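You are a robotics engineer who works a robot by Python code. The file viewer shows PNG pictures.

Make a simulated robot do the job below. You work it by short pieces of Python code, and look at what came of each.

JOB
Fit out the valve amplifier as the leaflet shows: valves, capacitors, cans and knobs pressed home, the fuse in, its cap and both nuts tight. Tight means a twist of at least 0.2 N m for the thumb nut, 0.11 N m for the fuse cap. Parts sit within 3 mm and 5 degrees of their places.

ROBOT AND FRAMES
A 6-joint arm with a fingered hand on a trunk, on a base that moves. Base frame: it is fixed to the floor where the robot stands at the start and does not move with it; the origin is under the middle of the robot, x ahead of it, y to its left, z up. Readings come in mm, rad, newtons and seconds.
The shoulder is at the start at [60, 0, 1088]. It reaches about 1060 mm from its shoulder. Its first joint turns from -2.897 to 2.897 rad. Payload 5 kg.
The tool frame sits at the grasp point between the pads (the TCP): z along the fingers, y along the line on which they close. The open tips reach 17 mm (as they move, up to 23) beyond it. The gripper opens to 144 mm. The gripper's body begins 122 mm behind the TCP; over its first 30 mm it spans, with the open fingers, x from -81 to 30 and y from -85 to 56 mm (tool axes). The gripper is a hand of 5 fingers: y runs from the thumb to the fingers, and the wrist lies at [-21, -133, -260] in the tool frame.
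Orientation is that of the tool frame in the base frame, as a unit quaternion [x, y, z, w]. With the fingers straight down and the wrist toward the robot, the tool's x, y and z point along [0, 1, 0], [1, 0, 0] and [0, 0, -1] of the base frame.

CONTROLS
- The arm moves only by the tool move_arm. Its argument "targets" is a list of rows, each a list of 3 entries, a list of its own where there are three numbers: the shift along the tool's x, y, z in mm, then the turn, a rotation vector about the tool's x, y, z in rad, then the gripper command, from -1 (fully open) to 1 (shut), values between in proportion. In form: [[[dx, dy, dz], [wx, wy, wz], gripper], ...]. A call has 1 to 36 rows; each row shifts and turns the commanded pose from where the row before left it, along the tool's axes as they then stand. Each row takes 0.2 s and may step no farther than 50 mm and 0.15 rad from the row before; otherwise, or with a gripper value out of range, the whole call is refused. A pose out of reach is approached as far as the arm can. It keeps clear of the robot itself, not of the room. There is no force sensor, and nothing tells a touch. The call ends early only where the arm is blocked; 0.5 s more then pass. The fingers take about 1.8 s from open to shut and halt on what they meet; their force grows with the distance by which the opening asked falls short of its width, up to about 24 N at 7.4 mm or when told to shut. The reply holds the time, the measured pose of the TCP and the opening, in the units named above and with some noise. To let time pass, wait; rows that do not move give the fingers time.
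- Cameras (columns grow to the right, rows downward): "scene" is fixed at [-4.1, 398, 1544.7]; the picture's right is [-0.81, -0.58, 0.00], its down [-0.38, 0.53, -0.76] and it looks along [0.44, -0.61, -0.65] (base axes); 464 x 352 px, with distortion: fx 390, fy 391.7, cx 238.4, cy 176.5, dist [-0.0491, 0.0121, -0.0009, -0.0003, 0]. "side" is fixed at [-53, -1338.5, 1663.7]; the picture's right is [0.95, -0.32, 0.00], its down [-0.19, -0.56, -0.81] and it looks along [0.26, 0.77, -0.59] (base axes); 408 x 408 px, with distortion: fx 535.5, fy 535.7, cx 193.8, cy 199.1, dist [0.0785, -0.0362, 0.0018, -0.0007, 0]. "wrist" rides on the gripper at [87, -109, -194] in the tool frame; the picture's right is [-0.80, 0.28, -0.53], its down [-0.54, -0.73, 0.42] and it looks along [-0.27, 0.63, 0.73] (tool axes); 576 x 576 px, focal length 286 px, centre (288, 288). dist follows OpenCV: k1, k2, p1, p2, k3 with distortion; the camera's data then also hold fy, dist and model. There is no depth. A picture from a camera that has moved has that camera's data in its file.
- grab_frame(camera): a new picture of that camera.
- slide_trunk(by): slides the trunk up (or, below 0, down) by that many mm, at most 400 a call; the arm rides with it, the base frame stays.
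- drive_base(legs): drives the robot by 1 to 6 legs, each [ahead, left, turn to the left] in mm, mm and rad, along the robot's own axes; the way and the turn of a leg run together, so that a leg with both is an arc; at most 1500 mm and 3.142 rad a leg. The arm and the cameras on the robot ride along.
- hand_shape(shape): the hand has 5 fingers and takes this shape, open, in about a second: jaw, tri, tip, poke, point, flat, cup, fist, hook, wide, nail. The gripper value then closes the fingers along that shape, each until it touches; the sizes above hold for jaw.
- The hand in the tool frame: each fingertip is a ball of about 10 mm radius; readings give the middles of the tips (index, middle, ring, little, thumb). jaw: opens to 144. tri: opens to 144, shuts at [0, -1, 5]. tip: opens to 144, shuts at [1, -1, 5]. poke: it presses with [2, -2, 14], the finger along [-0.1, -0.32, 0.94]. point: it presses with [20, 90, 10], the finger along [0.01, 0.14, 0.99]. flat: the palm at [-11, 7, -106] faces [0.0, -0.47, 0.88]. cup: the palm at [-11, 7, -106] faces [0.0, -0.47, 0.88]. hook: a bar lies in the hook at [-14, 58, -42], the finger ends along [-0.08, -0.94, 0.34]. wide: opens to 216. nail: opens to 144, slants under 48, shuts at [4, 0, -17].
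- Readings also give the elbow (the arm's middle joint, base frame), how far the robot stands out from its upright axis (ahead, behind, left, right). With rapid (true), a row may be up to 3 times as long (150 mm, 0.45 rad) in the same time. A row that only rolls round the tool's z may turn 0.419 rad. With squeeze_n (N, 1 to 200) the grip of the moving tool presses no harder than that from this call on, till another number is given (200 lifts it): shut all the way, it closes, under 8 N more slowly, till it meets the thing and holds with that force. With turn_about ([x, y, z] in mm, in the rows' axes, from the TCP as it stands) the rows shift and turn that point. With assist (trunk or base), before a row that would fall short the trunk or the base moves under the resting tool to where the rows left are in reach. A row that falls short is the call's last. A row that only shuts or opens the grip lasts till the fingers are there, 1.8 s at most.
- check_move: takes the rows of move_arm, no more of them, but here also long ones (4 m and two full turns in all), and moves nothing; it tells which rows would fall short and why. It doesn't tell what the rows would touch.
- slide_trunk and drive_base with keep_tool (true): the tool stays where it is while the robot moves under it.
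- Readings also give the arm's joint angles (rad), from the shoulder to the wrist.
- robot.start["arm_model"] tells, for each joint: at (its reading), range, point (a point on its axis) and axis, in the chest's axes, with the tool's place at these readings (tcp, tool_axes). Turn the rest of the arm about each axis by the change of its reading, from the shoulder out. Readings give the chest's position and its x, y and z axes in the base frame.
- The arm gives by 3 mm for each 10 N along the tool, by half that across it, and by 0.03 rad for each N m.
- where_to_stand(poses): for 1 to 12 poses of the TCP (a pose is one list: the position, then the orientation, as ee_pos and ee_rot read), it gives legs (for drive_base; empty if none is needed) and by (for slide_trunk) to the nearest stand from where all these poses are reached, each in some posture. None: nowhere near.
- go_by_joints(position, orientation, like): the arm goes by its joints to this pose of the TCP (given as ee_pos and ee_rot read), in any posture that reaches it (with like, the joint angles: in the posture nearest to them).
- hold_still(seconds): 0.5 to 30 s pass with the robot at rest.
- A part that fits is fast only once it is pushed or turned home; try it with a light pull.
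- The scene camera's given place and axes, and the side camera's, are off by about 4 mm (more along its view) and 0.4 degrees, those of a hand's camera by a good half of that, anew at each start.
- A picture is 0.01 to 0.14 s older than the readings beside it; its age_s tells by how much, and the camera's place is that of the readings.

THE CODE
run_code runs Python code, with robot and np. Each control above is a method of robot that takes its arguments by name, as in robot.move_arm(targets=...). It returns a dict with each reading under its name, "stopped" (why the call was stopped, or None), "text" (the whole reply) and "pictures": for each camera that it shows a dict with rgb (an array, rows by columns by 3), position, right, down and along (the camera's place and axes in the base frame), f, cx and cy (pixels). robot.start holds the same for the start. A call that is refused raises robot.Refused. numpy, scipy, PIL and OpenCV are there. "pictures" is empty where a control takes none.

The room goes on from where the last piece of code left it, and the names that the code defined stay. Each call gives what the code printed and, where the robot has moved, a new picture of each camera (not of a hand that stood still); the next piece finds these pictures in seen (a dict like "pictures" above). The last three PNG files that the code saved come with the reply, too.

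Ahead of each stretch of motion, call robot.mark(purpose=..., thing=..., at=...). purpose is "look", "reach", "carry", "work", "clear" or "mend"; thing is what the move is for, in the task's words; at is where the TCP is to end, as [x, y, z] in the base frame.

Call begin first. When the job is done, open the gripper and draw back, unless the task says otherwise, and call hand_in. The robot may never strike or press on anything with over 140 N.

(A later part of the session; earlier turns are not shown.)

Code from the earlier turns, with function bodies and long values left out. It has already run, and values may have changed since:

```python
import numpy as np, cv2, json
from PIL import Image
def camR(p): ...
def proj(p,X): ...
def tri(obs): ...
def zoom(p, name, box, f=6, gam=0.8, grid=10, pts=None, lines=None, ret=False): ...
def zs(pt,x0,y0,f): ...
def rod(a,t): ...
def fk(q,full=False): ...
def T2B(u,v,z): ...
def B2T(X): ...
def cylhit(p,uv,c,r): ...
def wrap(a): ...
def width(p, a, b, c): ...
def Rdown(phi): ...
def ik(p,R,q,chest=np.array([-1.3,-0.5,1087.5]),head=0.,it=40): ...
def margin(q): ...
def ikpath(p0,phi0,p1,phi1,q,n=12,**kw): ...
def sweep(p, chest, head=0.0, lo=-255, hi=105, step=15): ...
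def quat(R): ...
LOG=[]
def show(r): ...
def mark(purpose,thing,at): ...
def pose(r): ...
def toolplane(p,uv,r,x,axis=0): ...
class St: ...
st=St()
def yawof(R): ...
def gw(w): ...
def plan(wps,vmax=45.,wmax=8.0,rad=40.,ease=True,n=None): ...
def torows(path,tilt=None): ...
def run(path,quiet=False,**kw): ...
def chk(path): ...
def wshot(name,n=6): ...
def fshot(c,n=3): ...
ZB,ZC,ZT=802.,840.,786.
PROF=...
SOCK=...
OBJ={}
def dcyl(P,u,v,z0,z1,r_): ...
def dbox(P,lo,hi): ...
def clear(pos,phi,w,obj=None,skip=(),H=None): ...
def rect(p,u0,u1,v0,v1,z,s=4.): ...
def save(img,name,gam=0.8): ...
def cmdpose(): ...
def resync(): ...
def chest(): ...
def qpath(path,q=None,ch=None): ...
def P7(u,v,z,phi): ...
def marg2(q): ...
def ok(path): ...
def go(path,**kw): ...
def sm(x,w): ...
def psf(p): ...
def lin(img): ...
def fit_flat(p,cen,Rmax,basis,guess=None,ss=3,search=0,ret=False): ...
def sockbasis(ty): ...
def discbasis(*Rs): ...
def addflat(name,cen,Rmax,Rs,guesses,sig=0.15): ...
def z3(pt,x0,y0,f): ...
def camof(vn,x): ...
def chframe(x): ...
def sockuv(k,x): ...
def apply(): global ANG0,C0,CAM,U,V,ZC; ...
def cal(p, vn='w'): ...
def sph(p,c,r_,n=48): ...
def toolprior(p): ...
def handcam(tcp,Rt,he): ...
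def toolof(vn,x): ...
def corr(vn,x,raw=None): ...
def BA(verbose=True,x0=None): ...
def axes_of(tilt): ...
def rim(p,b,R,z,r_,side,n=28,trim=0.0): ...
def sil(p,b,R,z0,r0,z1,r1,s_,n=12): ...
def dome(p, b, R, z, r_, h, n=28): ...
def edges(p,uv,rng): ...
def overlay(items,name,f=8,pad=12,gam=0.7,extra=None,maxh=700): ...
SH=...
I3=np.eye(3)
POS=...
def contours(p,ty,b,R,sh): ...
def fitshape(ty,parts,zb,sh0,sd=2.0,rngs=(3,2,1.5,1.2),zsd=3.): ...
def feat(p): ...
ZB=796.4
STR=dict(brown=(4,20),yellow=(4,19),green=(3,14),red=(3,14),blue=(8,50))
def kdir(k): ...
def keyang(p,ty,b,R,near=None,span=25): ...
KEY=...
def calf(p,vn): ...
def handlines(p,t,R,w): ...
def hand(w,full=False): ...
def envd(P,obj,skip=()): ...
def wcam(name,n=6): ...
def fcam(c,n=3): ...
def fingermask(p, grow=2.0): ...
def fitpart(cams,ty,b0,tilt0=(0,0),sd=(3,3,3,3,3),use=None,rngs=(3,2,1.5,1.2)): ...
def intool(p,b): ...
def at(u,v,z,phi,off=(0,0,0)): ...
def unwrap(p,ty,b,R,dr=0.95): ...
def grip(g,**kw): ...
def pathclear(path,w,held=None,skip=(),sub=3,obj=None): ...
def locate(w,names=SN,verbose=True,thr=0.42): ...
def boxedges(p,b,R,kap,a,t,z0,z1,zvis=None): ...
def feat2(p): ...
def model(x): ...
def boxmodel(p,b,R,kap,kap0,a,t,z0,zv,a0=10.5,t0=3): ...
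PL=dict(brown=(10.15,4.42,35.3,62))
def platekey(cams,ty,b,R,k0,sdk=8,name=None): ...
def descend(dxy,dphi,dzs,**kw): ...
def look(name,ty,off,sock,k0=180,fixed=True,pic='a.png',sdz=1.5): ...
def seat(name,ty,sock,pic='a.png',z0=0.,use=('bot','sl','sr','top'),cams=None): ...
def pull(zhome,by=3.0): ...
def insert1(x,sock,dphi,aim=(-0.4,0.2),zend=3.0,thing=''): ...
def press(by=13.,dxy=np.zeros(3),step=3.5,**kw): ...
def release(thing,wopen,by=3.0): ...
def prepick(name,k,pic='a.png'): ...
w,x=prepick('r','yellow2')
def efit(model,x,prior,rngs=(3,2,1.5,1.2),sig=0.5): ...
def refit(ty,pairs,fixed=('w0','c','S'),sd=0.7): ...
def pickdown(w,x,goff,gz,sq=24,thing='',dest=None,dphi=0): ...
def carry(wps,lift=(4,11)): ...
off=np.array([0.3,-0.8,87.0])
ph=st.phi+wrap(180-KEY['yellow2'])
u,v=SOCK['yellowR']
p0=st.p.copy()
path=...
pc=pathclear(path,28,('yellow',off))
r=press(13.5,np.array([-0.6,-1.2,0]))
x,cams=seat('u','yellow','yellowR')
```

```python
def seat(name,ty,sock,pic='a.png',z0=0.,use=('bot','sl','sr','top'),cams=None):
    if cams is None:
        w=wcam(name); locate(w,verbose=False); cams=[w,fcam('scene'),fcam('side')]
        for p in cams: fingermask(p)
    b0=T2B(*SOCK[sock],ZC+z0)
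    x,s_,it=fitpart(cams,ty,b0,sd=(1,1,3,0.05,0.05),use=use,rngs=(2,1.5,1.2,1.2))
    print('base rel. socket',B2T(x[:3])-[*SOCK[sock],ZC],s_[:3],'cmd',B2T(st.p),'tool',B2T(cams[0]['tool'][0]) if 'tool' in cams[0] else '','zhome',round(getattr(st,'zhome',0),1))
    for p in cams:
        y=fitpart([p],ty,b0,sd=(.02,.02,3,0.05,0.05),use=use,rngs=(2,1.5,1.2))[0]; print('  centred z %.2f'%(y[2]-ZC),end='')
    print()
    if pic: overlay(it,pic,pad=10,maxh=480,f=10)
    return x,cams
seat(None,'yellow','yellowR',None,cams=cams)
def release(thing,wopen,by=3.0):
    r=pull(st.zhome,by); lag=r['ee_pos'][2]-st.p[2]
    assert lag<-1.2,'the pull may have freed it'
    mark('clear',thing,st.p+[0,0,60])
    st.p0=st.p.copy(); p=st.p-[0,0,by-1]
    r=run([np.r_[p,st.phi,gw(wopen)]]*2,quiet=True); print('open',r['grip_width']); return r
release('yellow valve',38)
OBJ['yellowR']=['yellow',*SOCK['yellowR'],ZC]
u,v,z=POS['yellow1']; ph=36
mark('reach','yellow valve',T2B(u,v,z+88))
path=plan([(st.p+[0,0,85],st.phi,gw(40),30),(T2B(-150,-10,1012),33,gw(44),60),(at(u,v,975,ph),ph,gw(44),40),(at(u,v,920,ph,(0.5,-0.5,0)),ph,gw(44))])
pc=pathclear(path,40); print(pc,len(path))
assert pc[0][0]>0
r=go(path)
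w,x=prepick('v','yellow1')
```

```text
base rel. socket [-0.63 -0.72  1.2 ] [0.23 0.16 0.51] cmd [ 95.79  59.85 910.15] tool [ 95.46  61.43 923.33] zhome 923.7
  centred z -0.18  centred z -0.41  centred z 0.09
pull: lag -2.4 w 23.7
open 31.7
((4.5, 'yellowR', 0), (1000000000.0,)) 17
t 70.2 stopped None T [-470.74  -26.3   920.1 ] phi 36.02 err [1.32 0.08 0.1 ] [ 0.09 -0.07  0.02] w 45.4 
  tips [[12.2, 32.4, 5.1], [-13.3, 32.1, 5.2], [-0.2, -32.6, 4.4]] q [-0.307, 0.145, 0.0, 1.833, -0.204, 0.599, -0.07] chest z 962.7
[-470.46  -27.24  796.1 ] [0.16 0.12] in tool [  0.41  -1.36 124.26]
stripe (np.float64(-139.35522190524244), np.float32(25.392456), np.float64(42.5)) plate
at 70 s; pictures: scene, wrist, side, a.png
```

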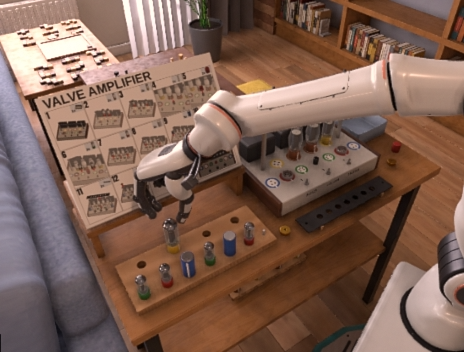

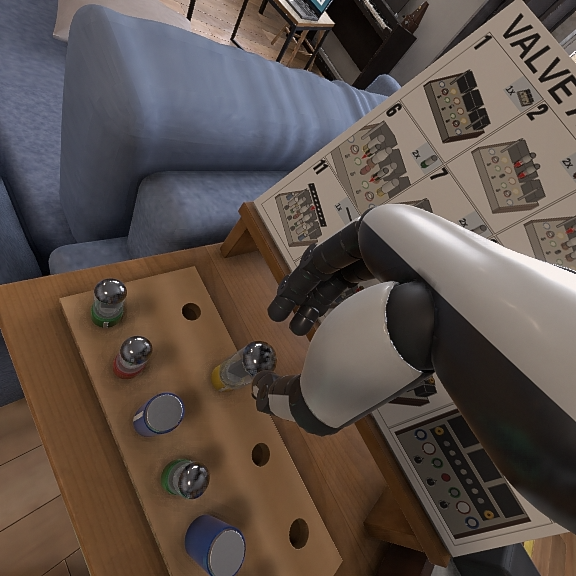

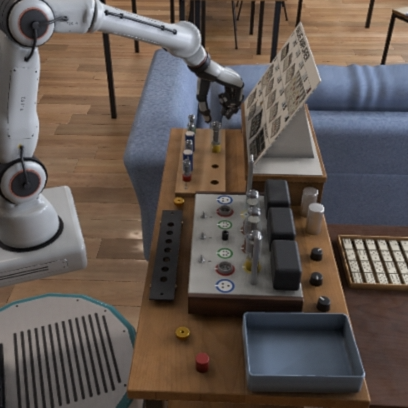

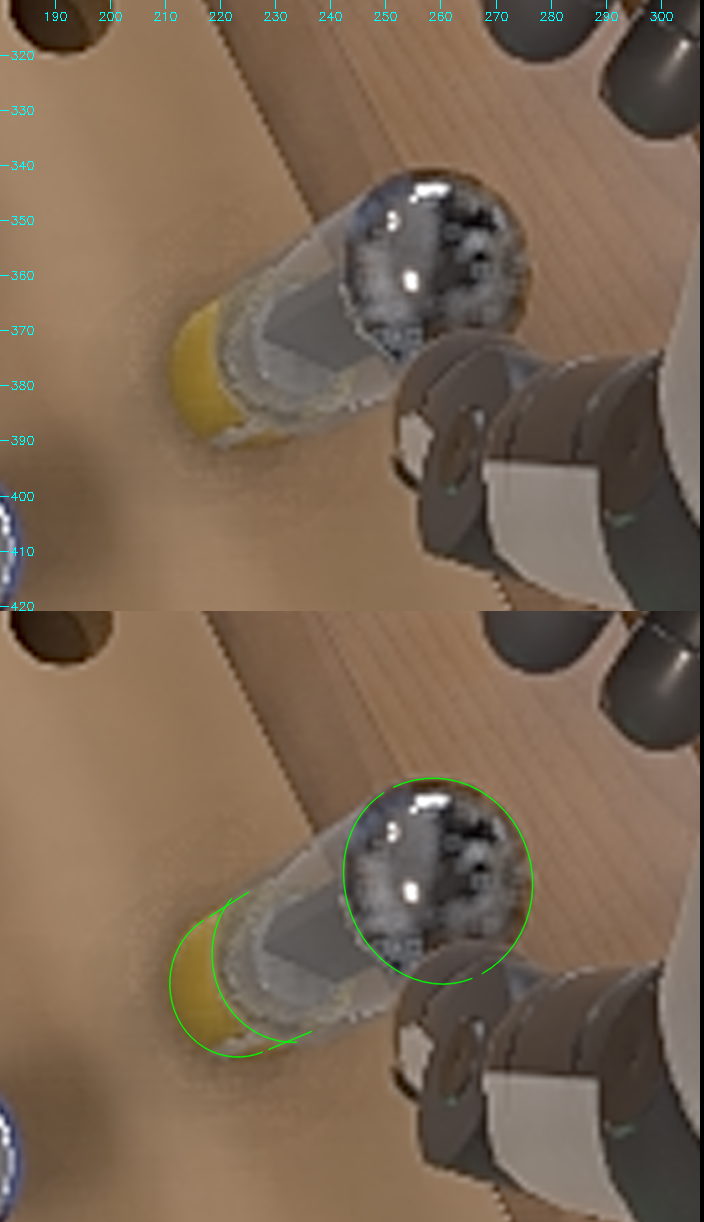

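```python
def fitplate(ty,items,x0):
    cs=[(feat2(CAM[v]),fitpart([CAM[v]],ty,T2B(*POS[n]),sd=(2,2,0.3,0.1,0.1))[0][:3] if v not in('S','w0') else T2B(*POS[n]),KEY[n]) for n,v in items]
    def model(x): return [(p,P) for p,b,k in cs for P in boxmodel(p,b,I3,k,k,x[0],x[1],x[2],x0[3],x0[0],x0[1])]
    a0=np.array(x0[:3],float); x,s_,E=efit(model,a0,lambda x:(x-a0)/np.array([2,2,5]),(3,2,1.5,1.2)); print(x,s_); overlay(model(x),'b.png',maxh=330)
    return (*x,x0[3])
PL['yellow']=fitplate('yellow',[('yellow1','v'),('yellow2','r'),('yellow1','w0'),('yellow1','d')],(8.5,3.7,36,60))
print(platekey([w],'yellow',x[:3],I3,-141))
r=pickdown(w,x,(0.3,-0.9),87.5,thing='yellow valve',dest=T2B(*SOCK['yellowL'],ZC+88))
assert 22<r['grip_width']<34
OBJ.pop('yellow1')
off=np.array([0.3,-1.0,86.5]); ph=st.phi+wrap(180-(KEY['yellow1']+2.5))
u,v=SOCK['yellowL']; p0=st.p.copy()
path=carry([(p0+[0,0,75],st.phi,1,45),(at(-200,-25,905,10,off),10,1,60),(at(-108,-5,905,ph,off),ph,1,40),(at(u,v,ZC+62,ph,off),ph,1,20),(at(u,v,ZC+18,ph,off),ph,1)])
pc=pathclear(path,28,('yellow',off)); print(ph,pc,len(path))
assert pc[0][0]>4 and pc[1][0]>6
r=go(path)
x,cams=look('x','yellow',off,'yellowL')
```

```text
[ 8.12  3.67 34.09] [0.09 0.14 0.35]
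(np.float64(-139.64909003182441), np.float64(1.719835684782959), array([-0.19, -0.17]))
t 72.8 stopped None T [-469.63  -28.34  884.  ] phi 36.02 err [-0.51 -0.21  0.4 ] [ 0.09 -0.07  0.02] w 27.9 
  tips [[11.5, 20.6, 5.4], [-11.7, 19.9, 4.3], [-0.1, -27.0, 3.6]] q [-0.309, 0.178, 0.0, 1.887, -0.192, 0.497, -0.028] chest z 962.7
-5.300000000000011 ((15.6, 'post-1', 11), (23.8, 'trafo', 13)) 15
t 76.4 stopped None T [-93.74  61.47 944.6 ] phi -5.17 err [ 0.08 -1.    1.83] [-0.22  0.13  0.13] w 23.8 
  tips [[11.6, 19.9, 6.1], [-12.6, 19.4, 5.3], [0.9, -26.2, 4.0]] q [0.335, -0.026, 0.0, 1.97, -0.311, 0.649, 0.049] chest z 962.3
locate {'blueL': np.float64(0.22), 'greenL': np.float64(0.29), 'greenR': np.float64(0.3), 'blueR': np.float64(0.24)} [ 0.34 -0.24 -0.3  -0.02 -0.01  0.01] res [ 0.03 -0.03 -0.03  0.05 -0.02  0.02  0.02 -0.04]
base rel. socket [ 0.72  1.73 19.82] tilt [ 0.23 -0.08] sd [0.16 0.22 0.5  0.16 0.15] in tool [ 0.53 -0.32 85.66]
plate key (np.float64(-179.92588693955588), np.float64(2.9303131068359973), array([-0.2 , -0.15]))
stripe [array([179.9,  38.6,  42. ]), array([179.9,  19.8,  39.5])]
at 76 s; pictures: scene, wrist, side, b.png, a.png
```

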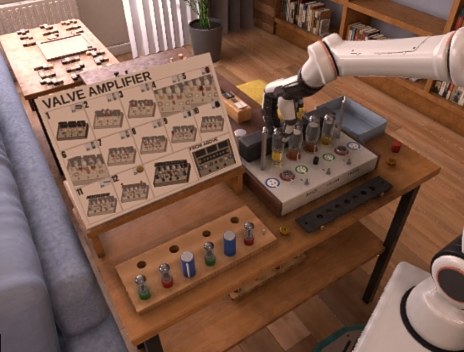

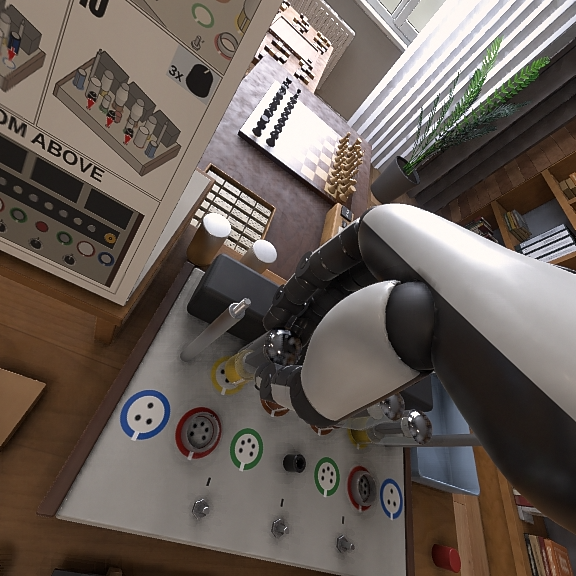

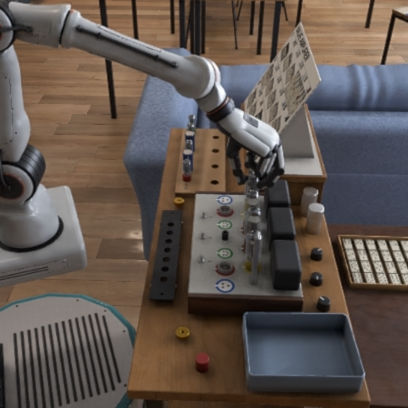

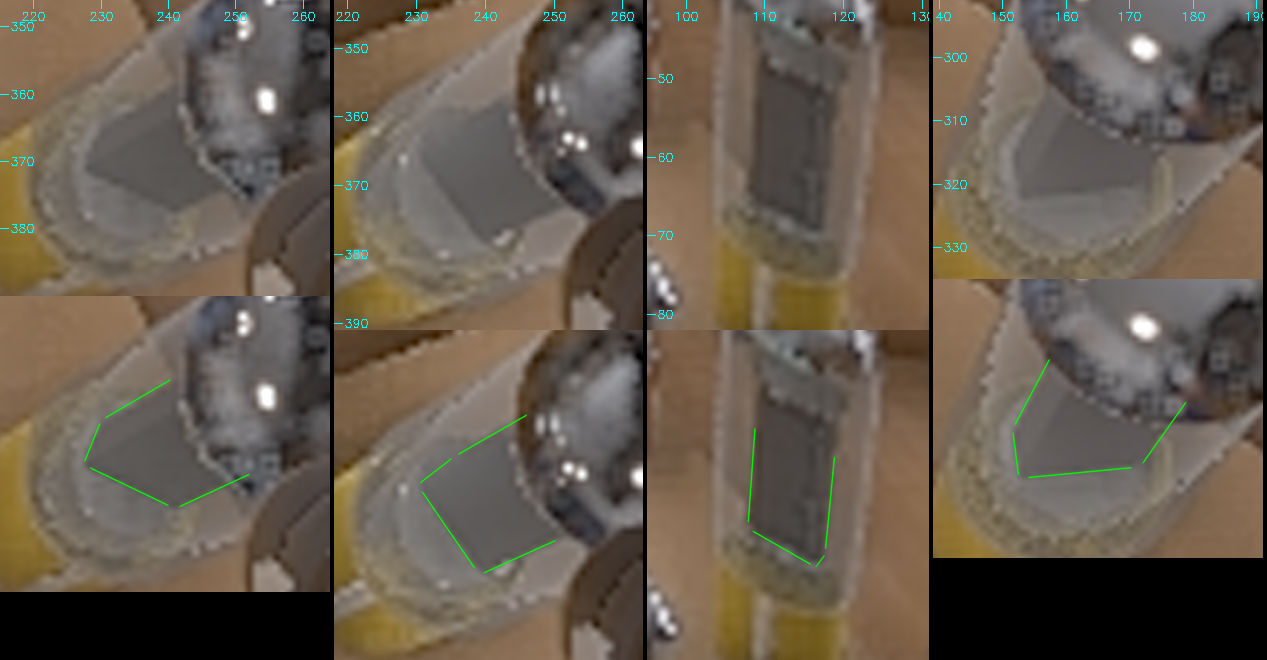

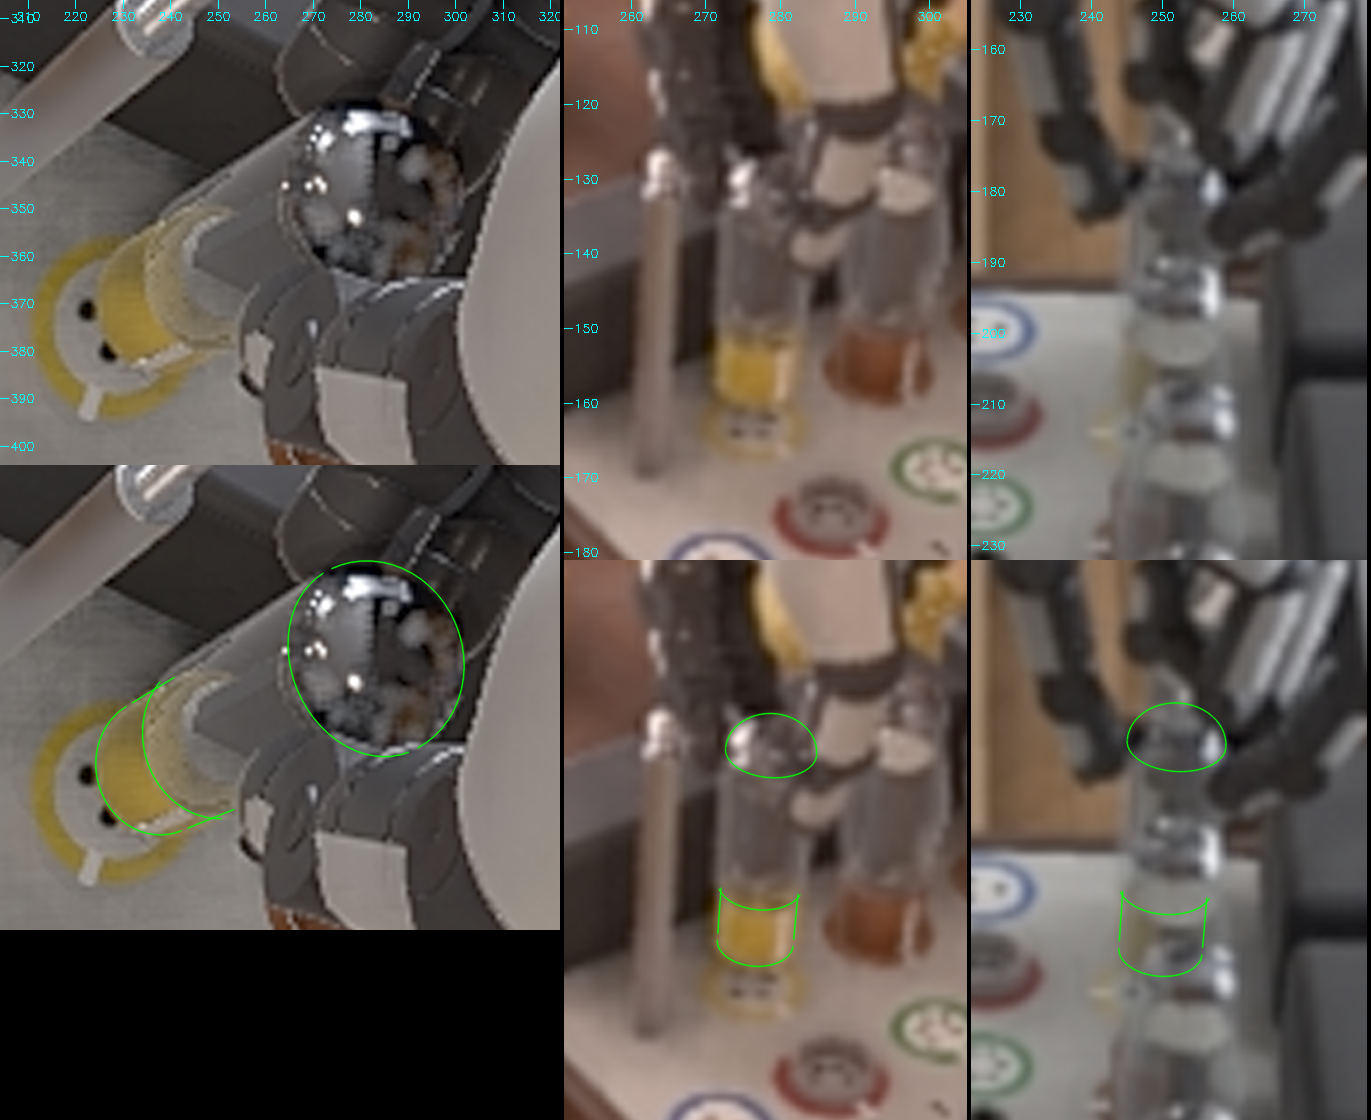

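```python
def look(name,ty,off,sock,k0=180,fixed=('scene','side'),pic='a.png',sdz=1.5,cams=None,use=None):
    if cams is None:
        w=wcam(name); locate(w); fingermask(w); cams=[w]
        for c in fixed:
            p=fcam(c); fingermask(p); cams.append(p)
    w=cams[0]; t,R=w['tool']; b0=t+R@off
    x,s_,it=fitpart(cams,ty,b0,sd=(2,2,sdz,1.5,1.5),use=use); T=B2T(x[:3])
    print('base rel. socket',T-[*SOCK[sock],ZC],'tilt',x[3:],'sd',s_,'in tool',intool(w,x[:3]))
    if ty in PL: print('plate key',platekey([w],ty,x[:3],axes_of(x[3:]),k0))
    if ty in STR: print('stripe',[np.round(keyang(p,ty,x[:3],axes_of(x[3:]),k0)[:3],1) for p in cams[:2] if keyang(p,ty,x[:3],axes_of(x[3:]),k0)[0] is not None])
    overlay(it,pic,pad=20,maxh=560); return x,cams
x,cams=look(None,'yellow',off,'yellowL',cams=cams[:2])
r=insert1(x,'yellowL',0.3,aim=(-0.3,0.2),thing='yellow valve')
x,cams=look('y','yellow',np.array([0.5,-0.4,85.6]),'yellowL',fixed=('scene',))
```

```text
base rel. socket [ 0.65  1.37 20.37] tilt [0.12 0.49] sd [0.2  0.3  0.72 0.17 0.2 ] in tool [ 0.57 -0.69 85.1 ]
plate key (np.float64(-179.17637103828122), np.float64(2.987722599044501), array([-0.32, -0.18]))
stripe [array([179.4,  38.2,  40.5]), array([179.5,  19.9,  39. ])]
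t 78.0 stopped None T [-95.33  60.32 930.1 ] phi -5.01 err [ 0.33 -0.41  4.7 ] [-0.32  0.07 -0.01] w 23.2 
  tips [[12.9, 19.9, 5.9], [-12.4, 19.4, 6.6], [-0.3, -25.3, 3.6]] q [0.333, -0.017, 0.0, 1.998, -0.311, 0.604, 0.077] chest z 962.4
locate {'blueL': np.float64(0.22), 'greenL': np.float64(0.3), 'greenR': np.float64(0.3), 'blueR': np.float64(0.25)} [-0.2  -0.81 -0.07 -0.01  0.   -0.06] res [ 0.03 -0.04 -0.03  0.05 -0.01  0.03  0.01 -0.04]
base rel. socket [-0.68  0.27  7.14] tilt [0.15 0.4 ] sd [0.23 0.33 0.85 0.2  0.19] in tool [ 0.87 -1.33 84.42]
plate key (np.float64(179.40453298208104), np.float64(2.697601669745881), array([-0.22,  0.07]))
stripe [array([-178.1,   35.2,   44.5]), array([-177.9,   10.6,   42.5])]
at 78 s; pictures: scene, wrist, side, a.png
```

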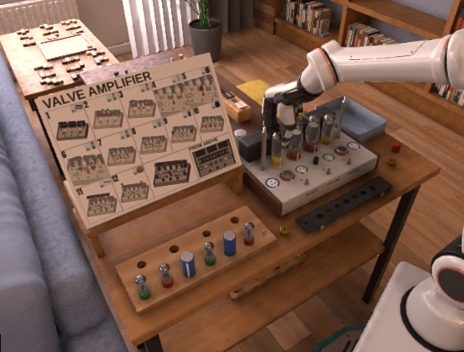

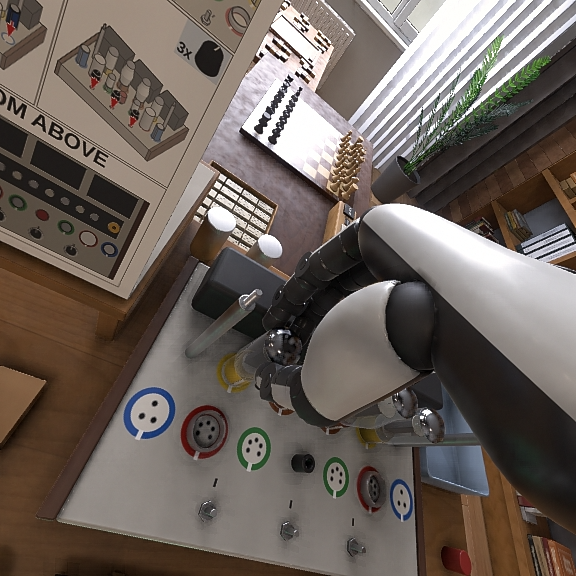

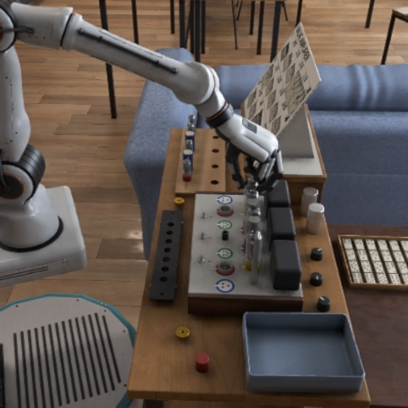

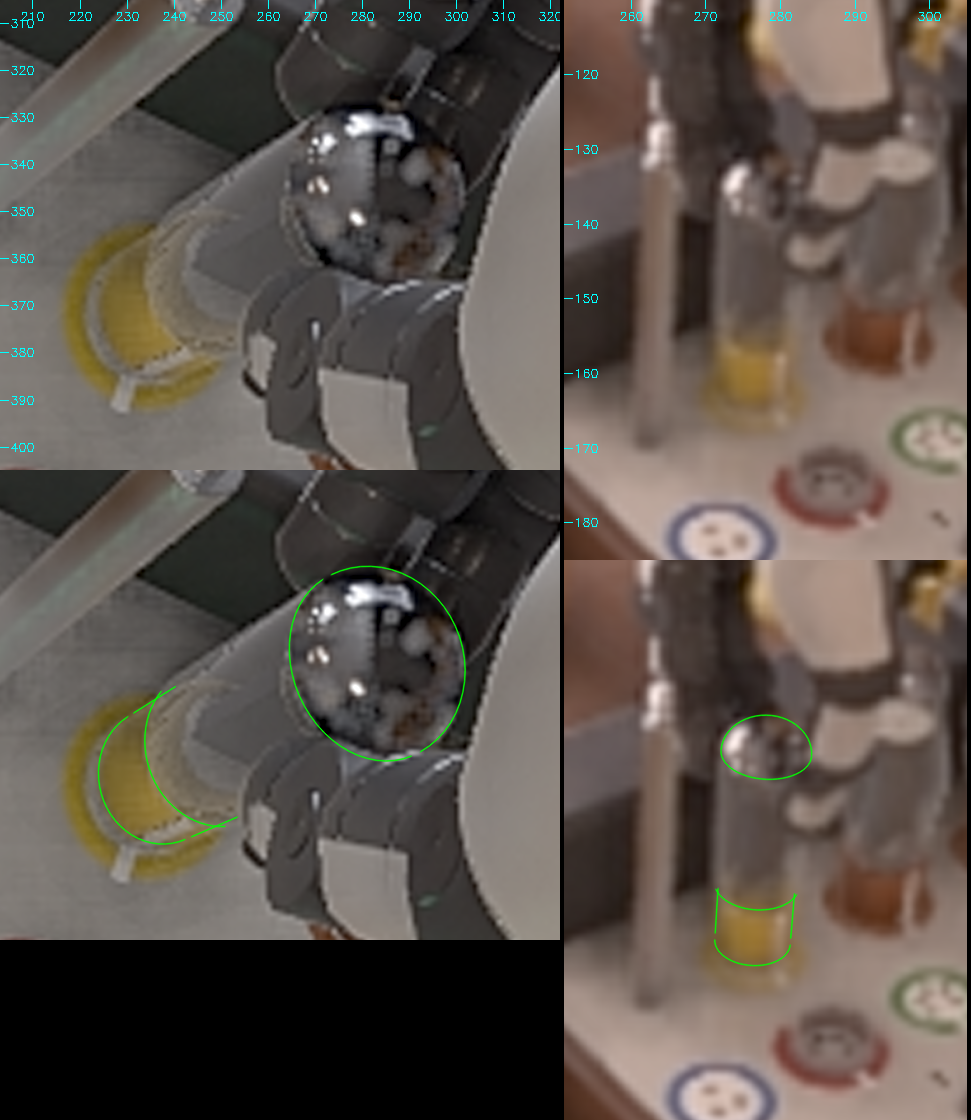

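```python
r=press(13,np.array([-0.9,0,0]))
x,cams=seat('z','yellow','yellowL')
```

```text
t 79.6 stopped None T [-94.61  59.31 923.7 ] phi -5.01 err [ 0.03 -0.71 14.3 ] [-0.17 -0.38 -0.01] w 23.6 
  tips [[12.9, 19.9, 5.9], [-12.3, 18.6, 5.4], [-0.3, -25.3, 3.6]] q [0.337, -0.012, 0.0, 2.012, -0.297, 0.574, 0.08] chest z 964.1
base rel. socket [-0.17  0.67 -0.45] [0.18 0.28 0.63] cmd [-95.27  59.03 909.4 ] tool [-95.02  61.05 923.35] zhome 922.4
  centred z 0.46  centred z -0.60  centred z 4.44
at 80 s; pictures: scene, wrist, side, a.png
```

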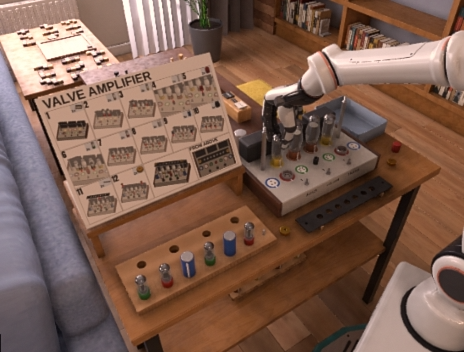

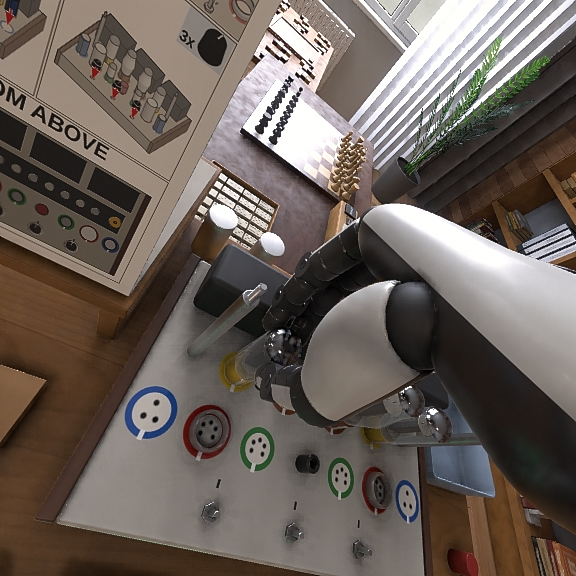

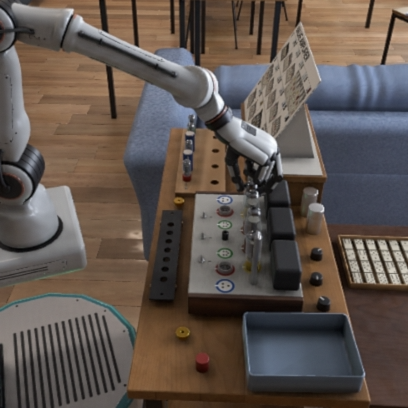

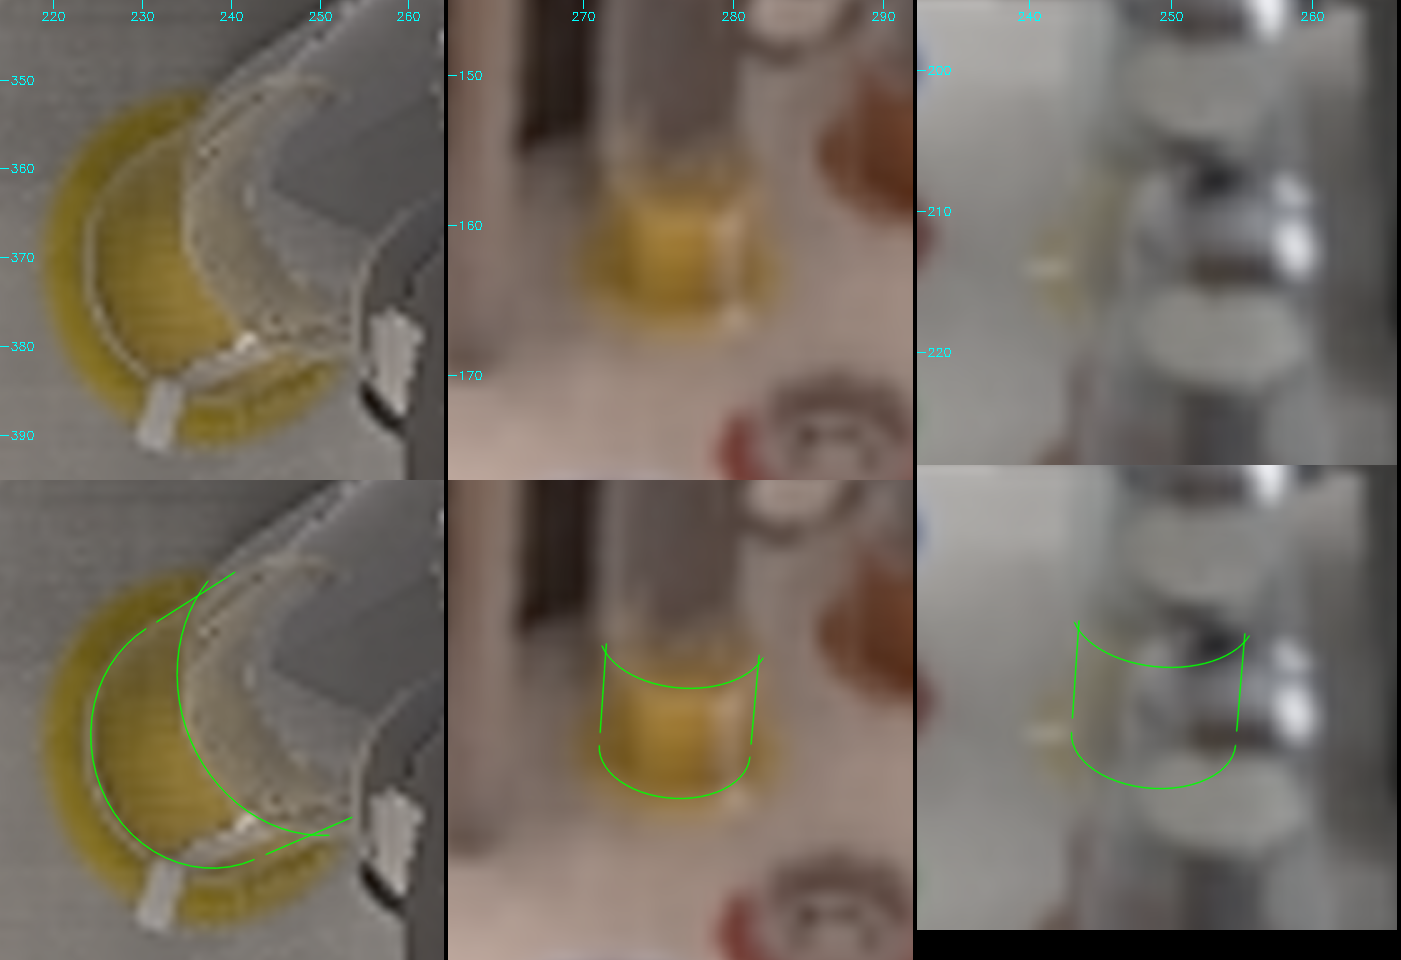

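```python
def tiles(items,name,half=14,size=380,gam=0.7,lines=None):
    ims=[]
    for i,(p,c) in enumerate(items):
        uv=proj(p,c)[0]; d=(c-p['position'])@camR(p)[2]; h=max(7,half*p['f']/d*1.3)
        x0,y0=np.round(uv-h).astype(int); n=int(2*h); ff=size/n
        a=zoom(p,None,(x0,y0,x0+n,y0+n),ff,gam,grid=5 if n<30 else 10,ret=True)
        if lines is not None: a=np.vstack([a,zoom(p,None,(x0,y0,x0+n,y0+n),ff,gam,grid=0,ret=True,lines=[proj(p,L) for L in lines(p)])])
        ims.append(a)
    H=max(i.shape[0] for i in ims); Image.fromarray(np.hstack([np.pad(i,((0,H-i.shape[0]),(0,3),(0,0))) for i in ims])).save(name)
SH['fuse']=dict(r=3.2,h=19); SH['holder']=dict(r=8,h=20)
fb=T2B(-260,-108,ZB)
tiles([(CAM[v],fb+[0,0,10]) for v in('w0','S','r','D')],'a.png',lines=lambda p:contours(p,'fuse',fb,I3,SH['fuse']).values())
hb=T2B(0,0,ZC)
tiles([(CAM[v],hb+[0,0,10]) for v in('z','q','u','w2')],'b.png',lines=lambda p:list(contours(p,'holder',hb,I3,SH['holder']).values())+[rim(p,hb,I3,20,4,'all')])
zoom(CAM['d'],'c.png',(420,60,576,260),7,gam=0.6,grid=0)
```

```text
at 80 s; pictures: a.png, b.png, c.png
```

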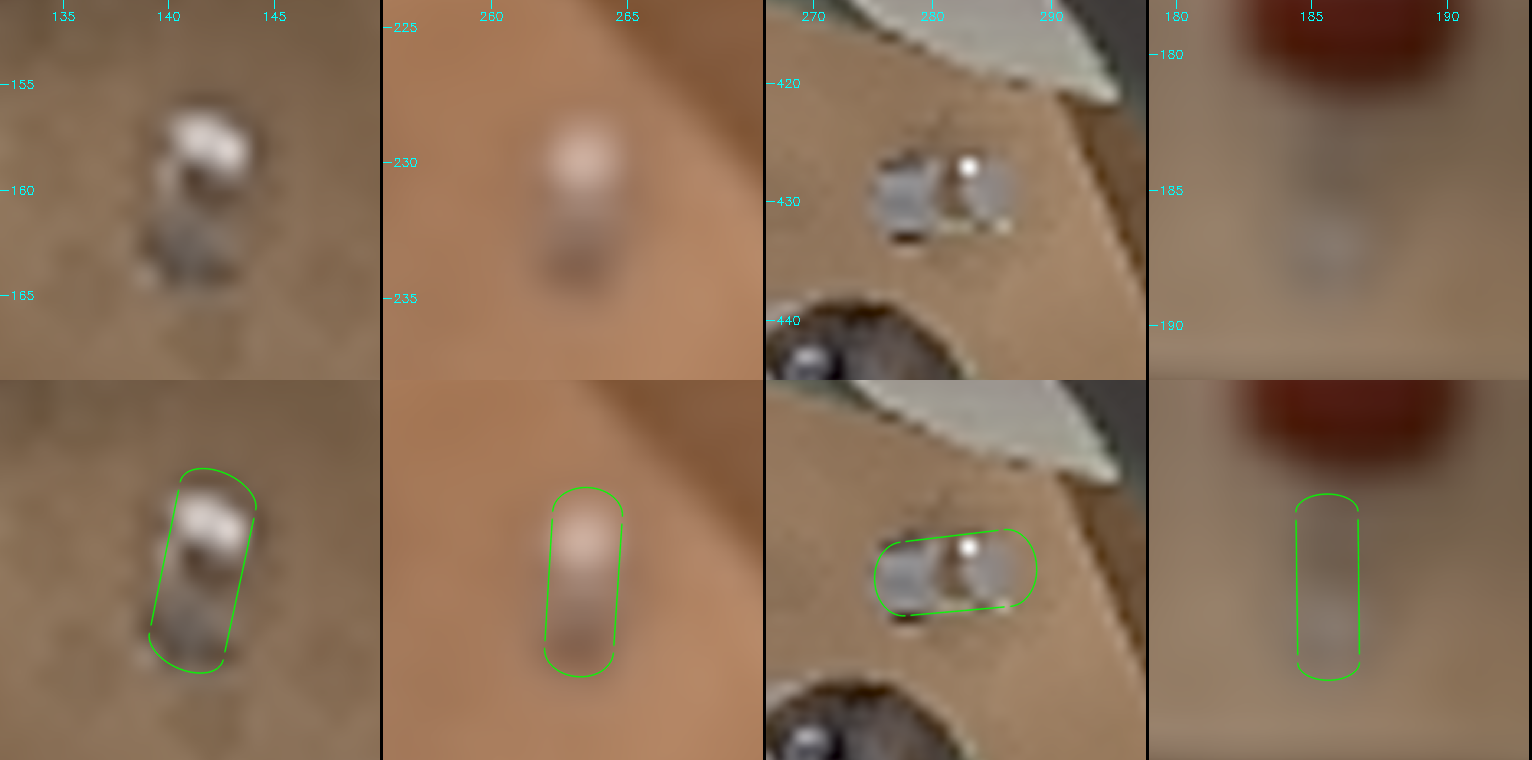

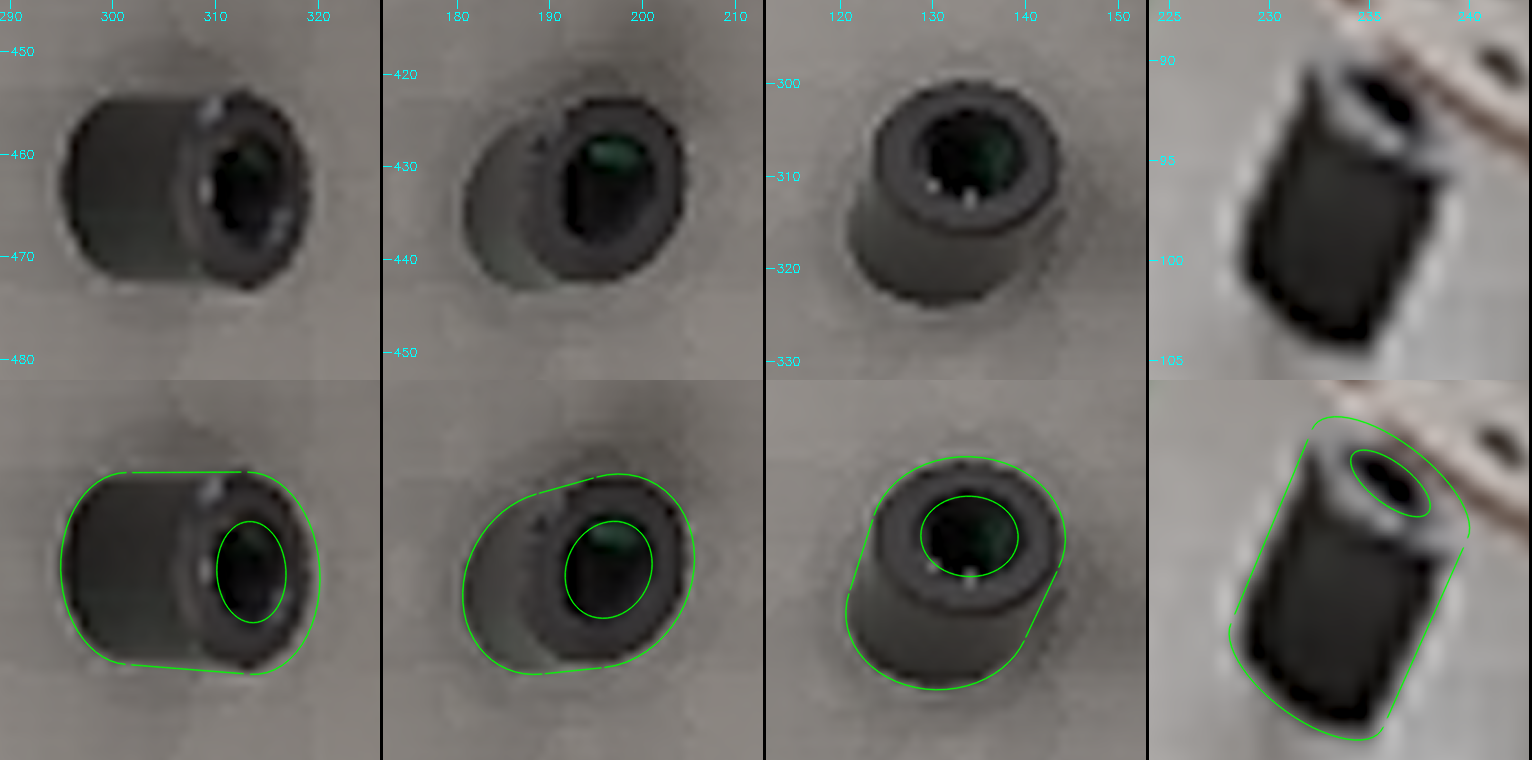

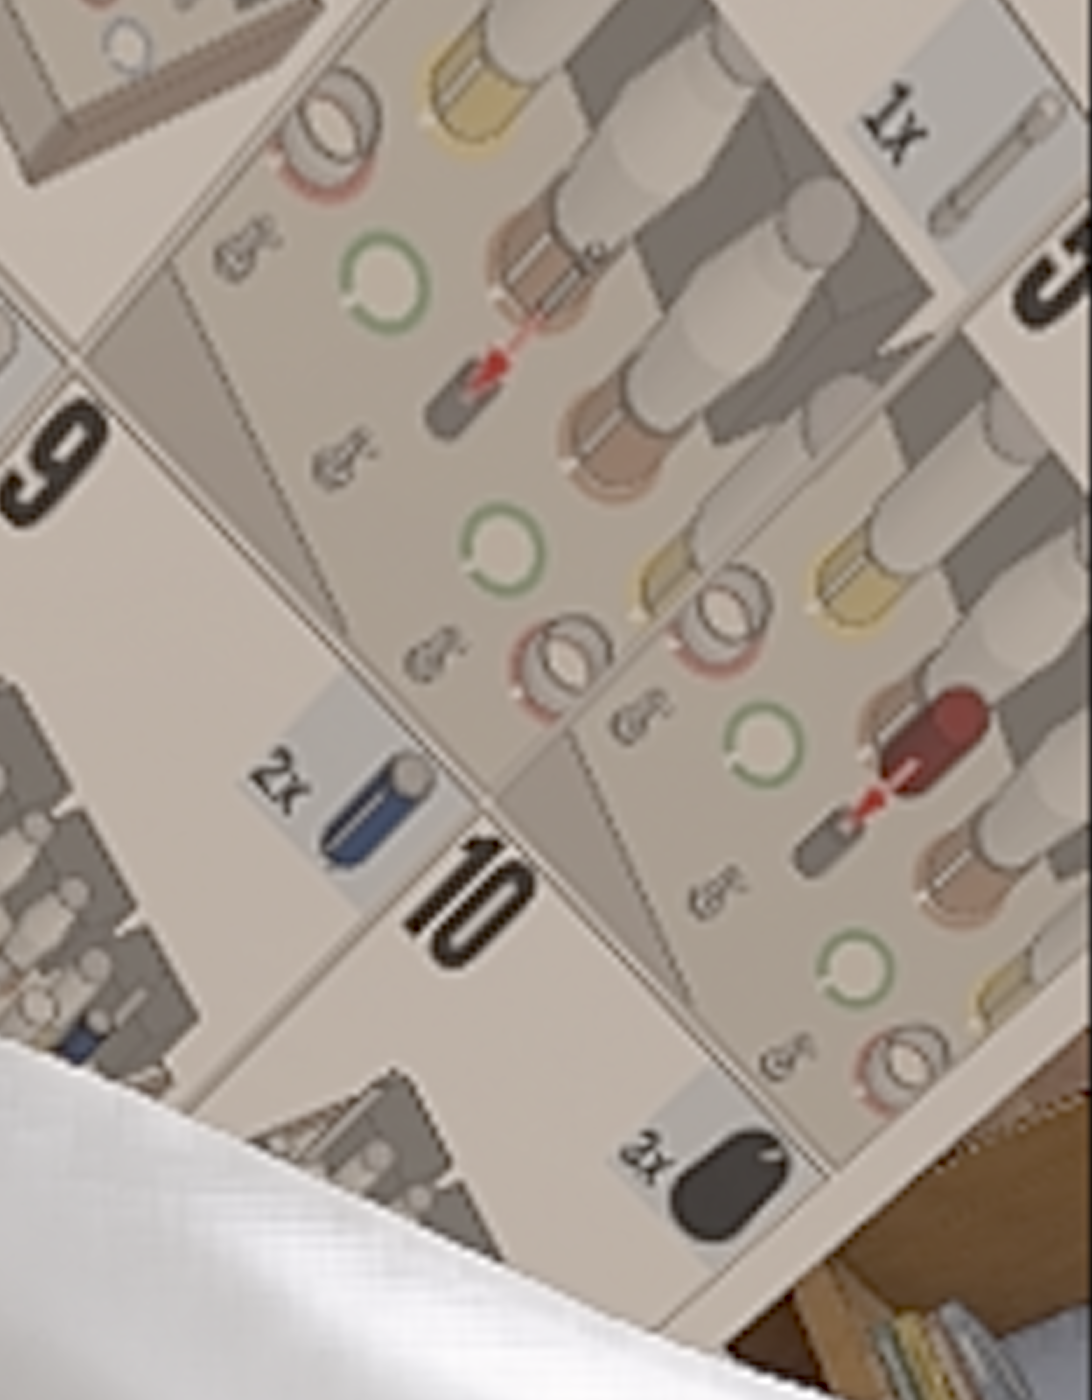

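```python
st.zhome=923.3
release('yellow valve',38)
OBJ['yellowL']=['yellow',*SOCK['yellowL'],ZC]
PROF['fuse']=[(0,16,3.3)]; PROF['holder']=[(0,20,8)]; OBJ['holder']=['holder',0,0,ZC]
PROF['shaft']=[(0,4,7),(4,20,3)]
for k in('shaftL','shaftM','shaftR'): OBJ[k]=['shaft',*SOCK[k],ZC]
mark('reach','fuse',T2B(-260,-108,ZB+17))
path=plan([(st.p+[0,0,80],st.phi,gw(40),30),(T2B(-190,-50,990),0,gw(44),50),(T2B(-260,-108,900),0,gw(50))])
pc=pathclear(path,42); print(pc,len(path))
assert pc[0][0]>0
r=go(path)
r=robot.hand_shape(shape='tip'); LOG.append(r); st.r=r; st.g=-1.; show(r)
path=plan([(T2B(-260,-108,885),0,gw(40),10),(T2B(-260,-108,845),0,gw(20))],vmax=15)
r=go(path); print(r['fingertips'])
w=wcam('f1'); S8=fcam('scene'); D8=fcam('side')
zoom(w,'a.png',(220,290,330,410),10,gam=0.6,lines=[proj(w,L) for L in contours(w,'fuse',fb,I3,dict(r=3.2,h=15.5)).values()])
zoom(S8,'b.png',(215,160,300,260),11,gam=0.6)
zoom(D8,'c.png',(145,110,235,210),11,gam=0.6)
```

```text
pull: lag -1.3 w 22.3
open 37.8
((4.8, 'post-1', 2), (1000000000.0,)) 9
t 84.5 stopped None T [-259.28 -108.08  900.4 ] phi 0.04 err [-0.33 -0.65  0.4 ] [-0.19 -0.13  0.04] w 47.4 
  tips [[12.0, 34.8, 5.5], [-12.3, 35.5, 6.2], [0.1, -35.1, 4.5]] q [-0.208, -0.33, 0.0, 2.37, -0.787, 0.721, 0.796] chest z 962.4
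stopped None; time_s 85.4; ee_pos [321.1, -157.1, 900.7]; grip_width 136.8; fingertips [[2.3, 80.6, 4.4], [-12.3, -5.2, -63.0], [-34.1, -10.0, -78.3], [-52.3, -12.0, -88.4], [0.4, -82.6, 2.5]]; joint angles [-0.204, -0.33, 0.0, 2.37, -0.778, 0.719, 0.789]; chest position [-172.1, -187.6, 962.4]; robot x, y, heading [-170.0, -188.9, -0.002]; 
t 88.6 stopped None T [-259.5  -108.06  845.8 ] phi 0.20 err [-0.23 -0.45  0.8 ] [ 0.06 -0.09  0.2 ] w 17.9 
  tips [[1.1, 20.6, 5.4], [-12.1, -4.4, -67.0], [0.2, -21.5, 3.5]] q [-0.204, -0.248, 0.0, 2.449, -0.901, 0.571, 1.019] chest z 962.4
[[1.1, 20.6, 5.4], [-12.1, -4.4, -67.0], [-35.8, -10.0, -78.2], [-51.2, -12.0, -87.8], [0.2, -21.5, 3.5]]
at 89 s; pictures: scene, wrist, side, a.png, b.png, c.png
```

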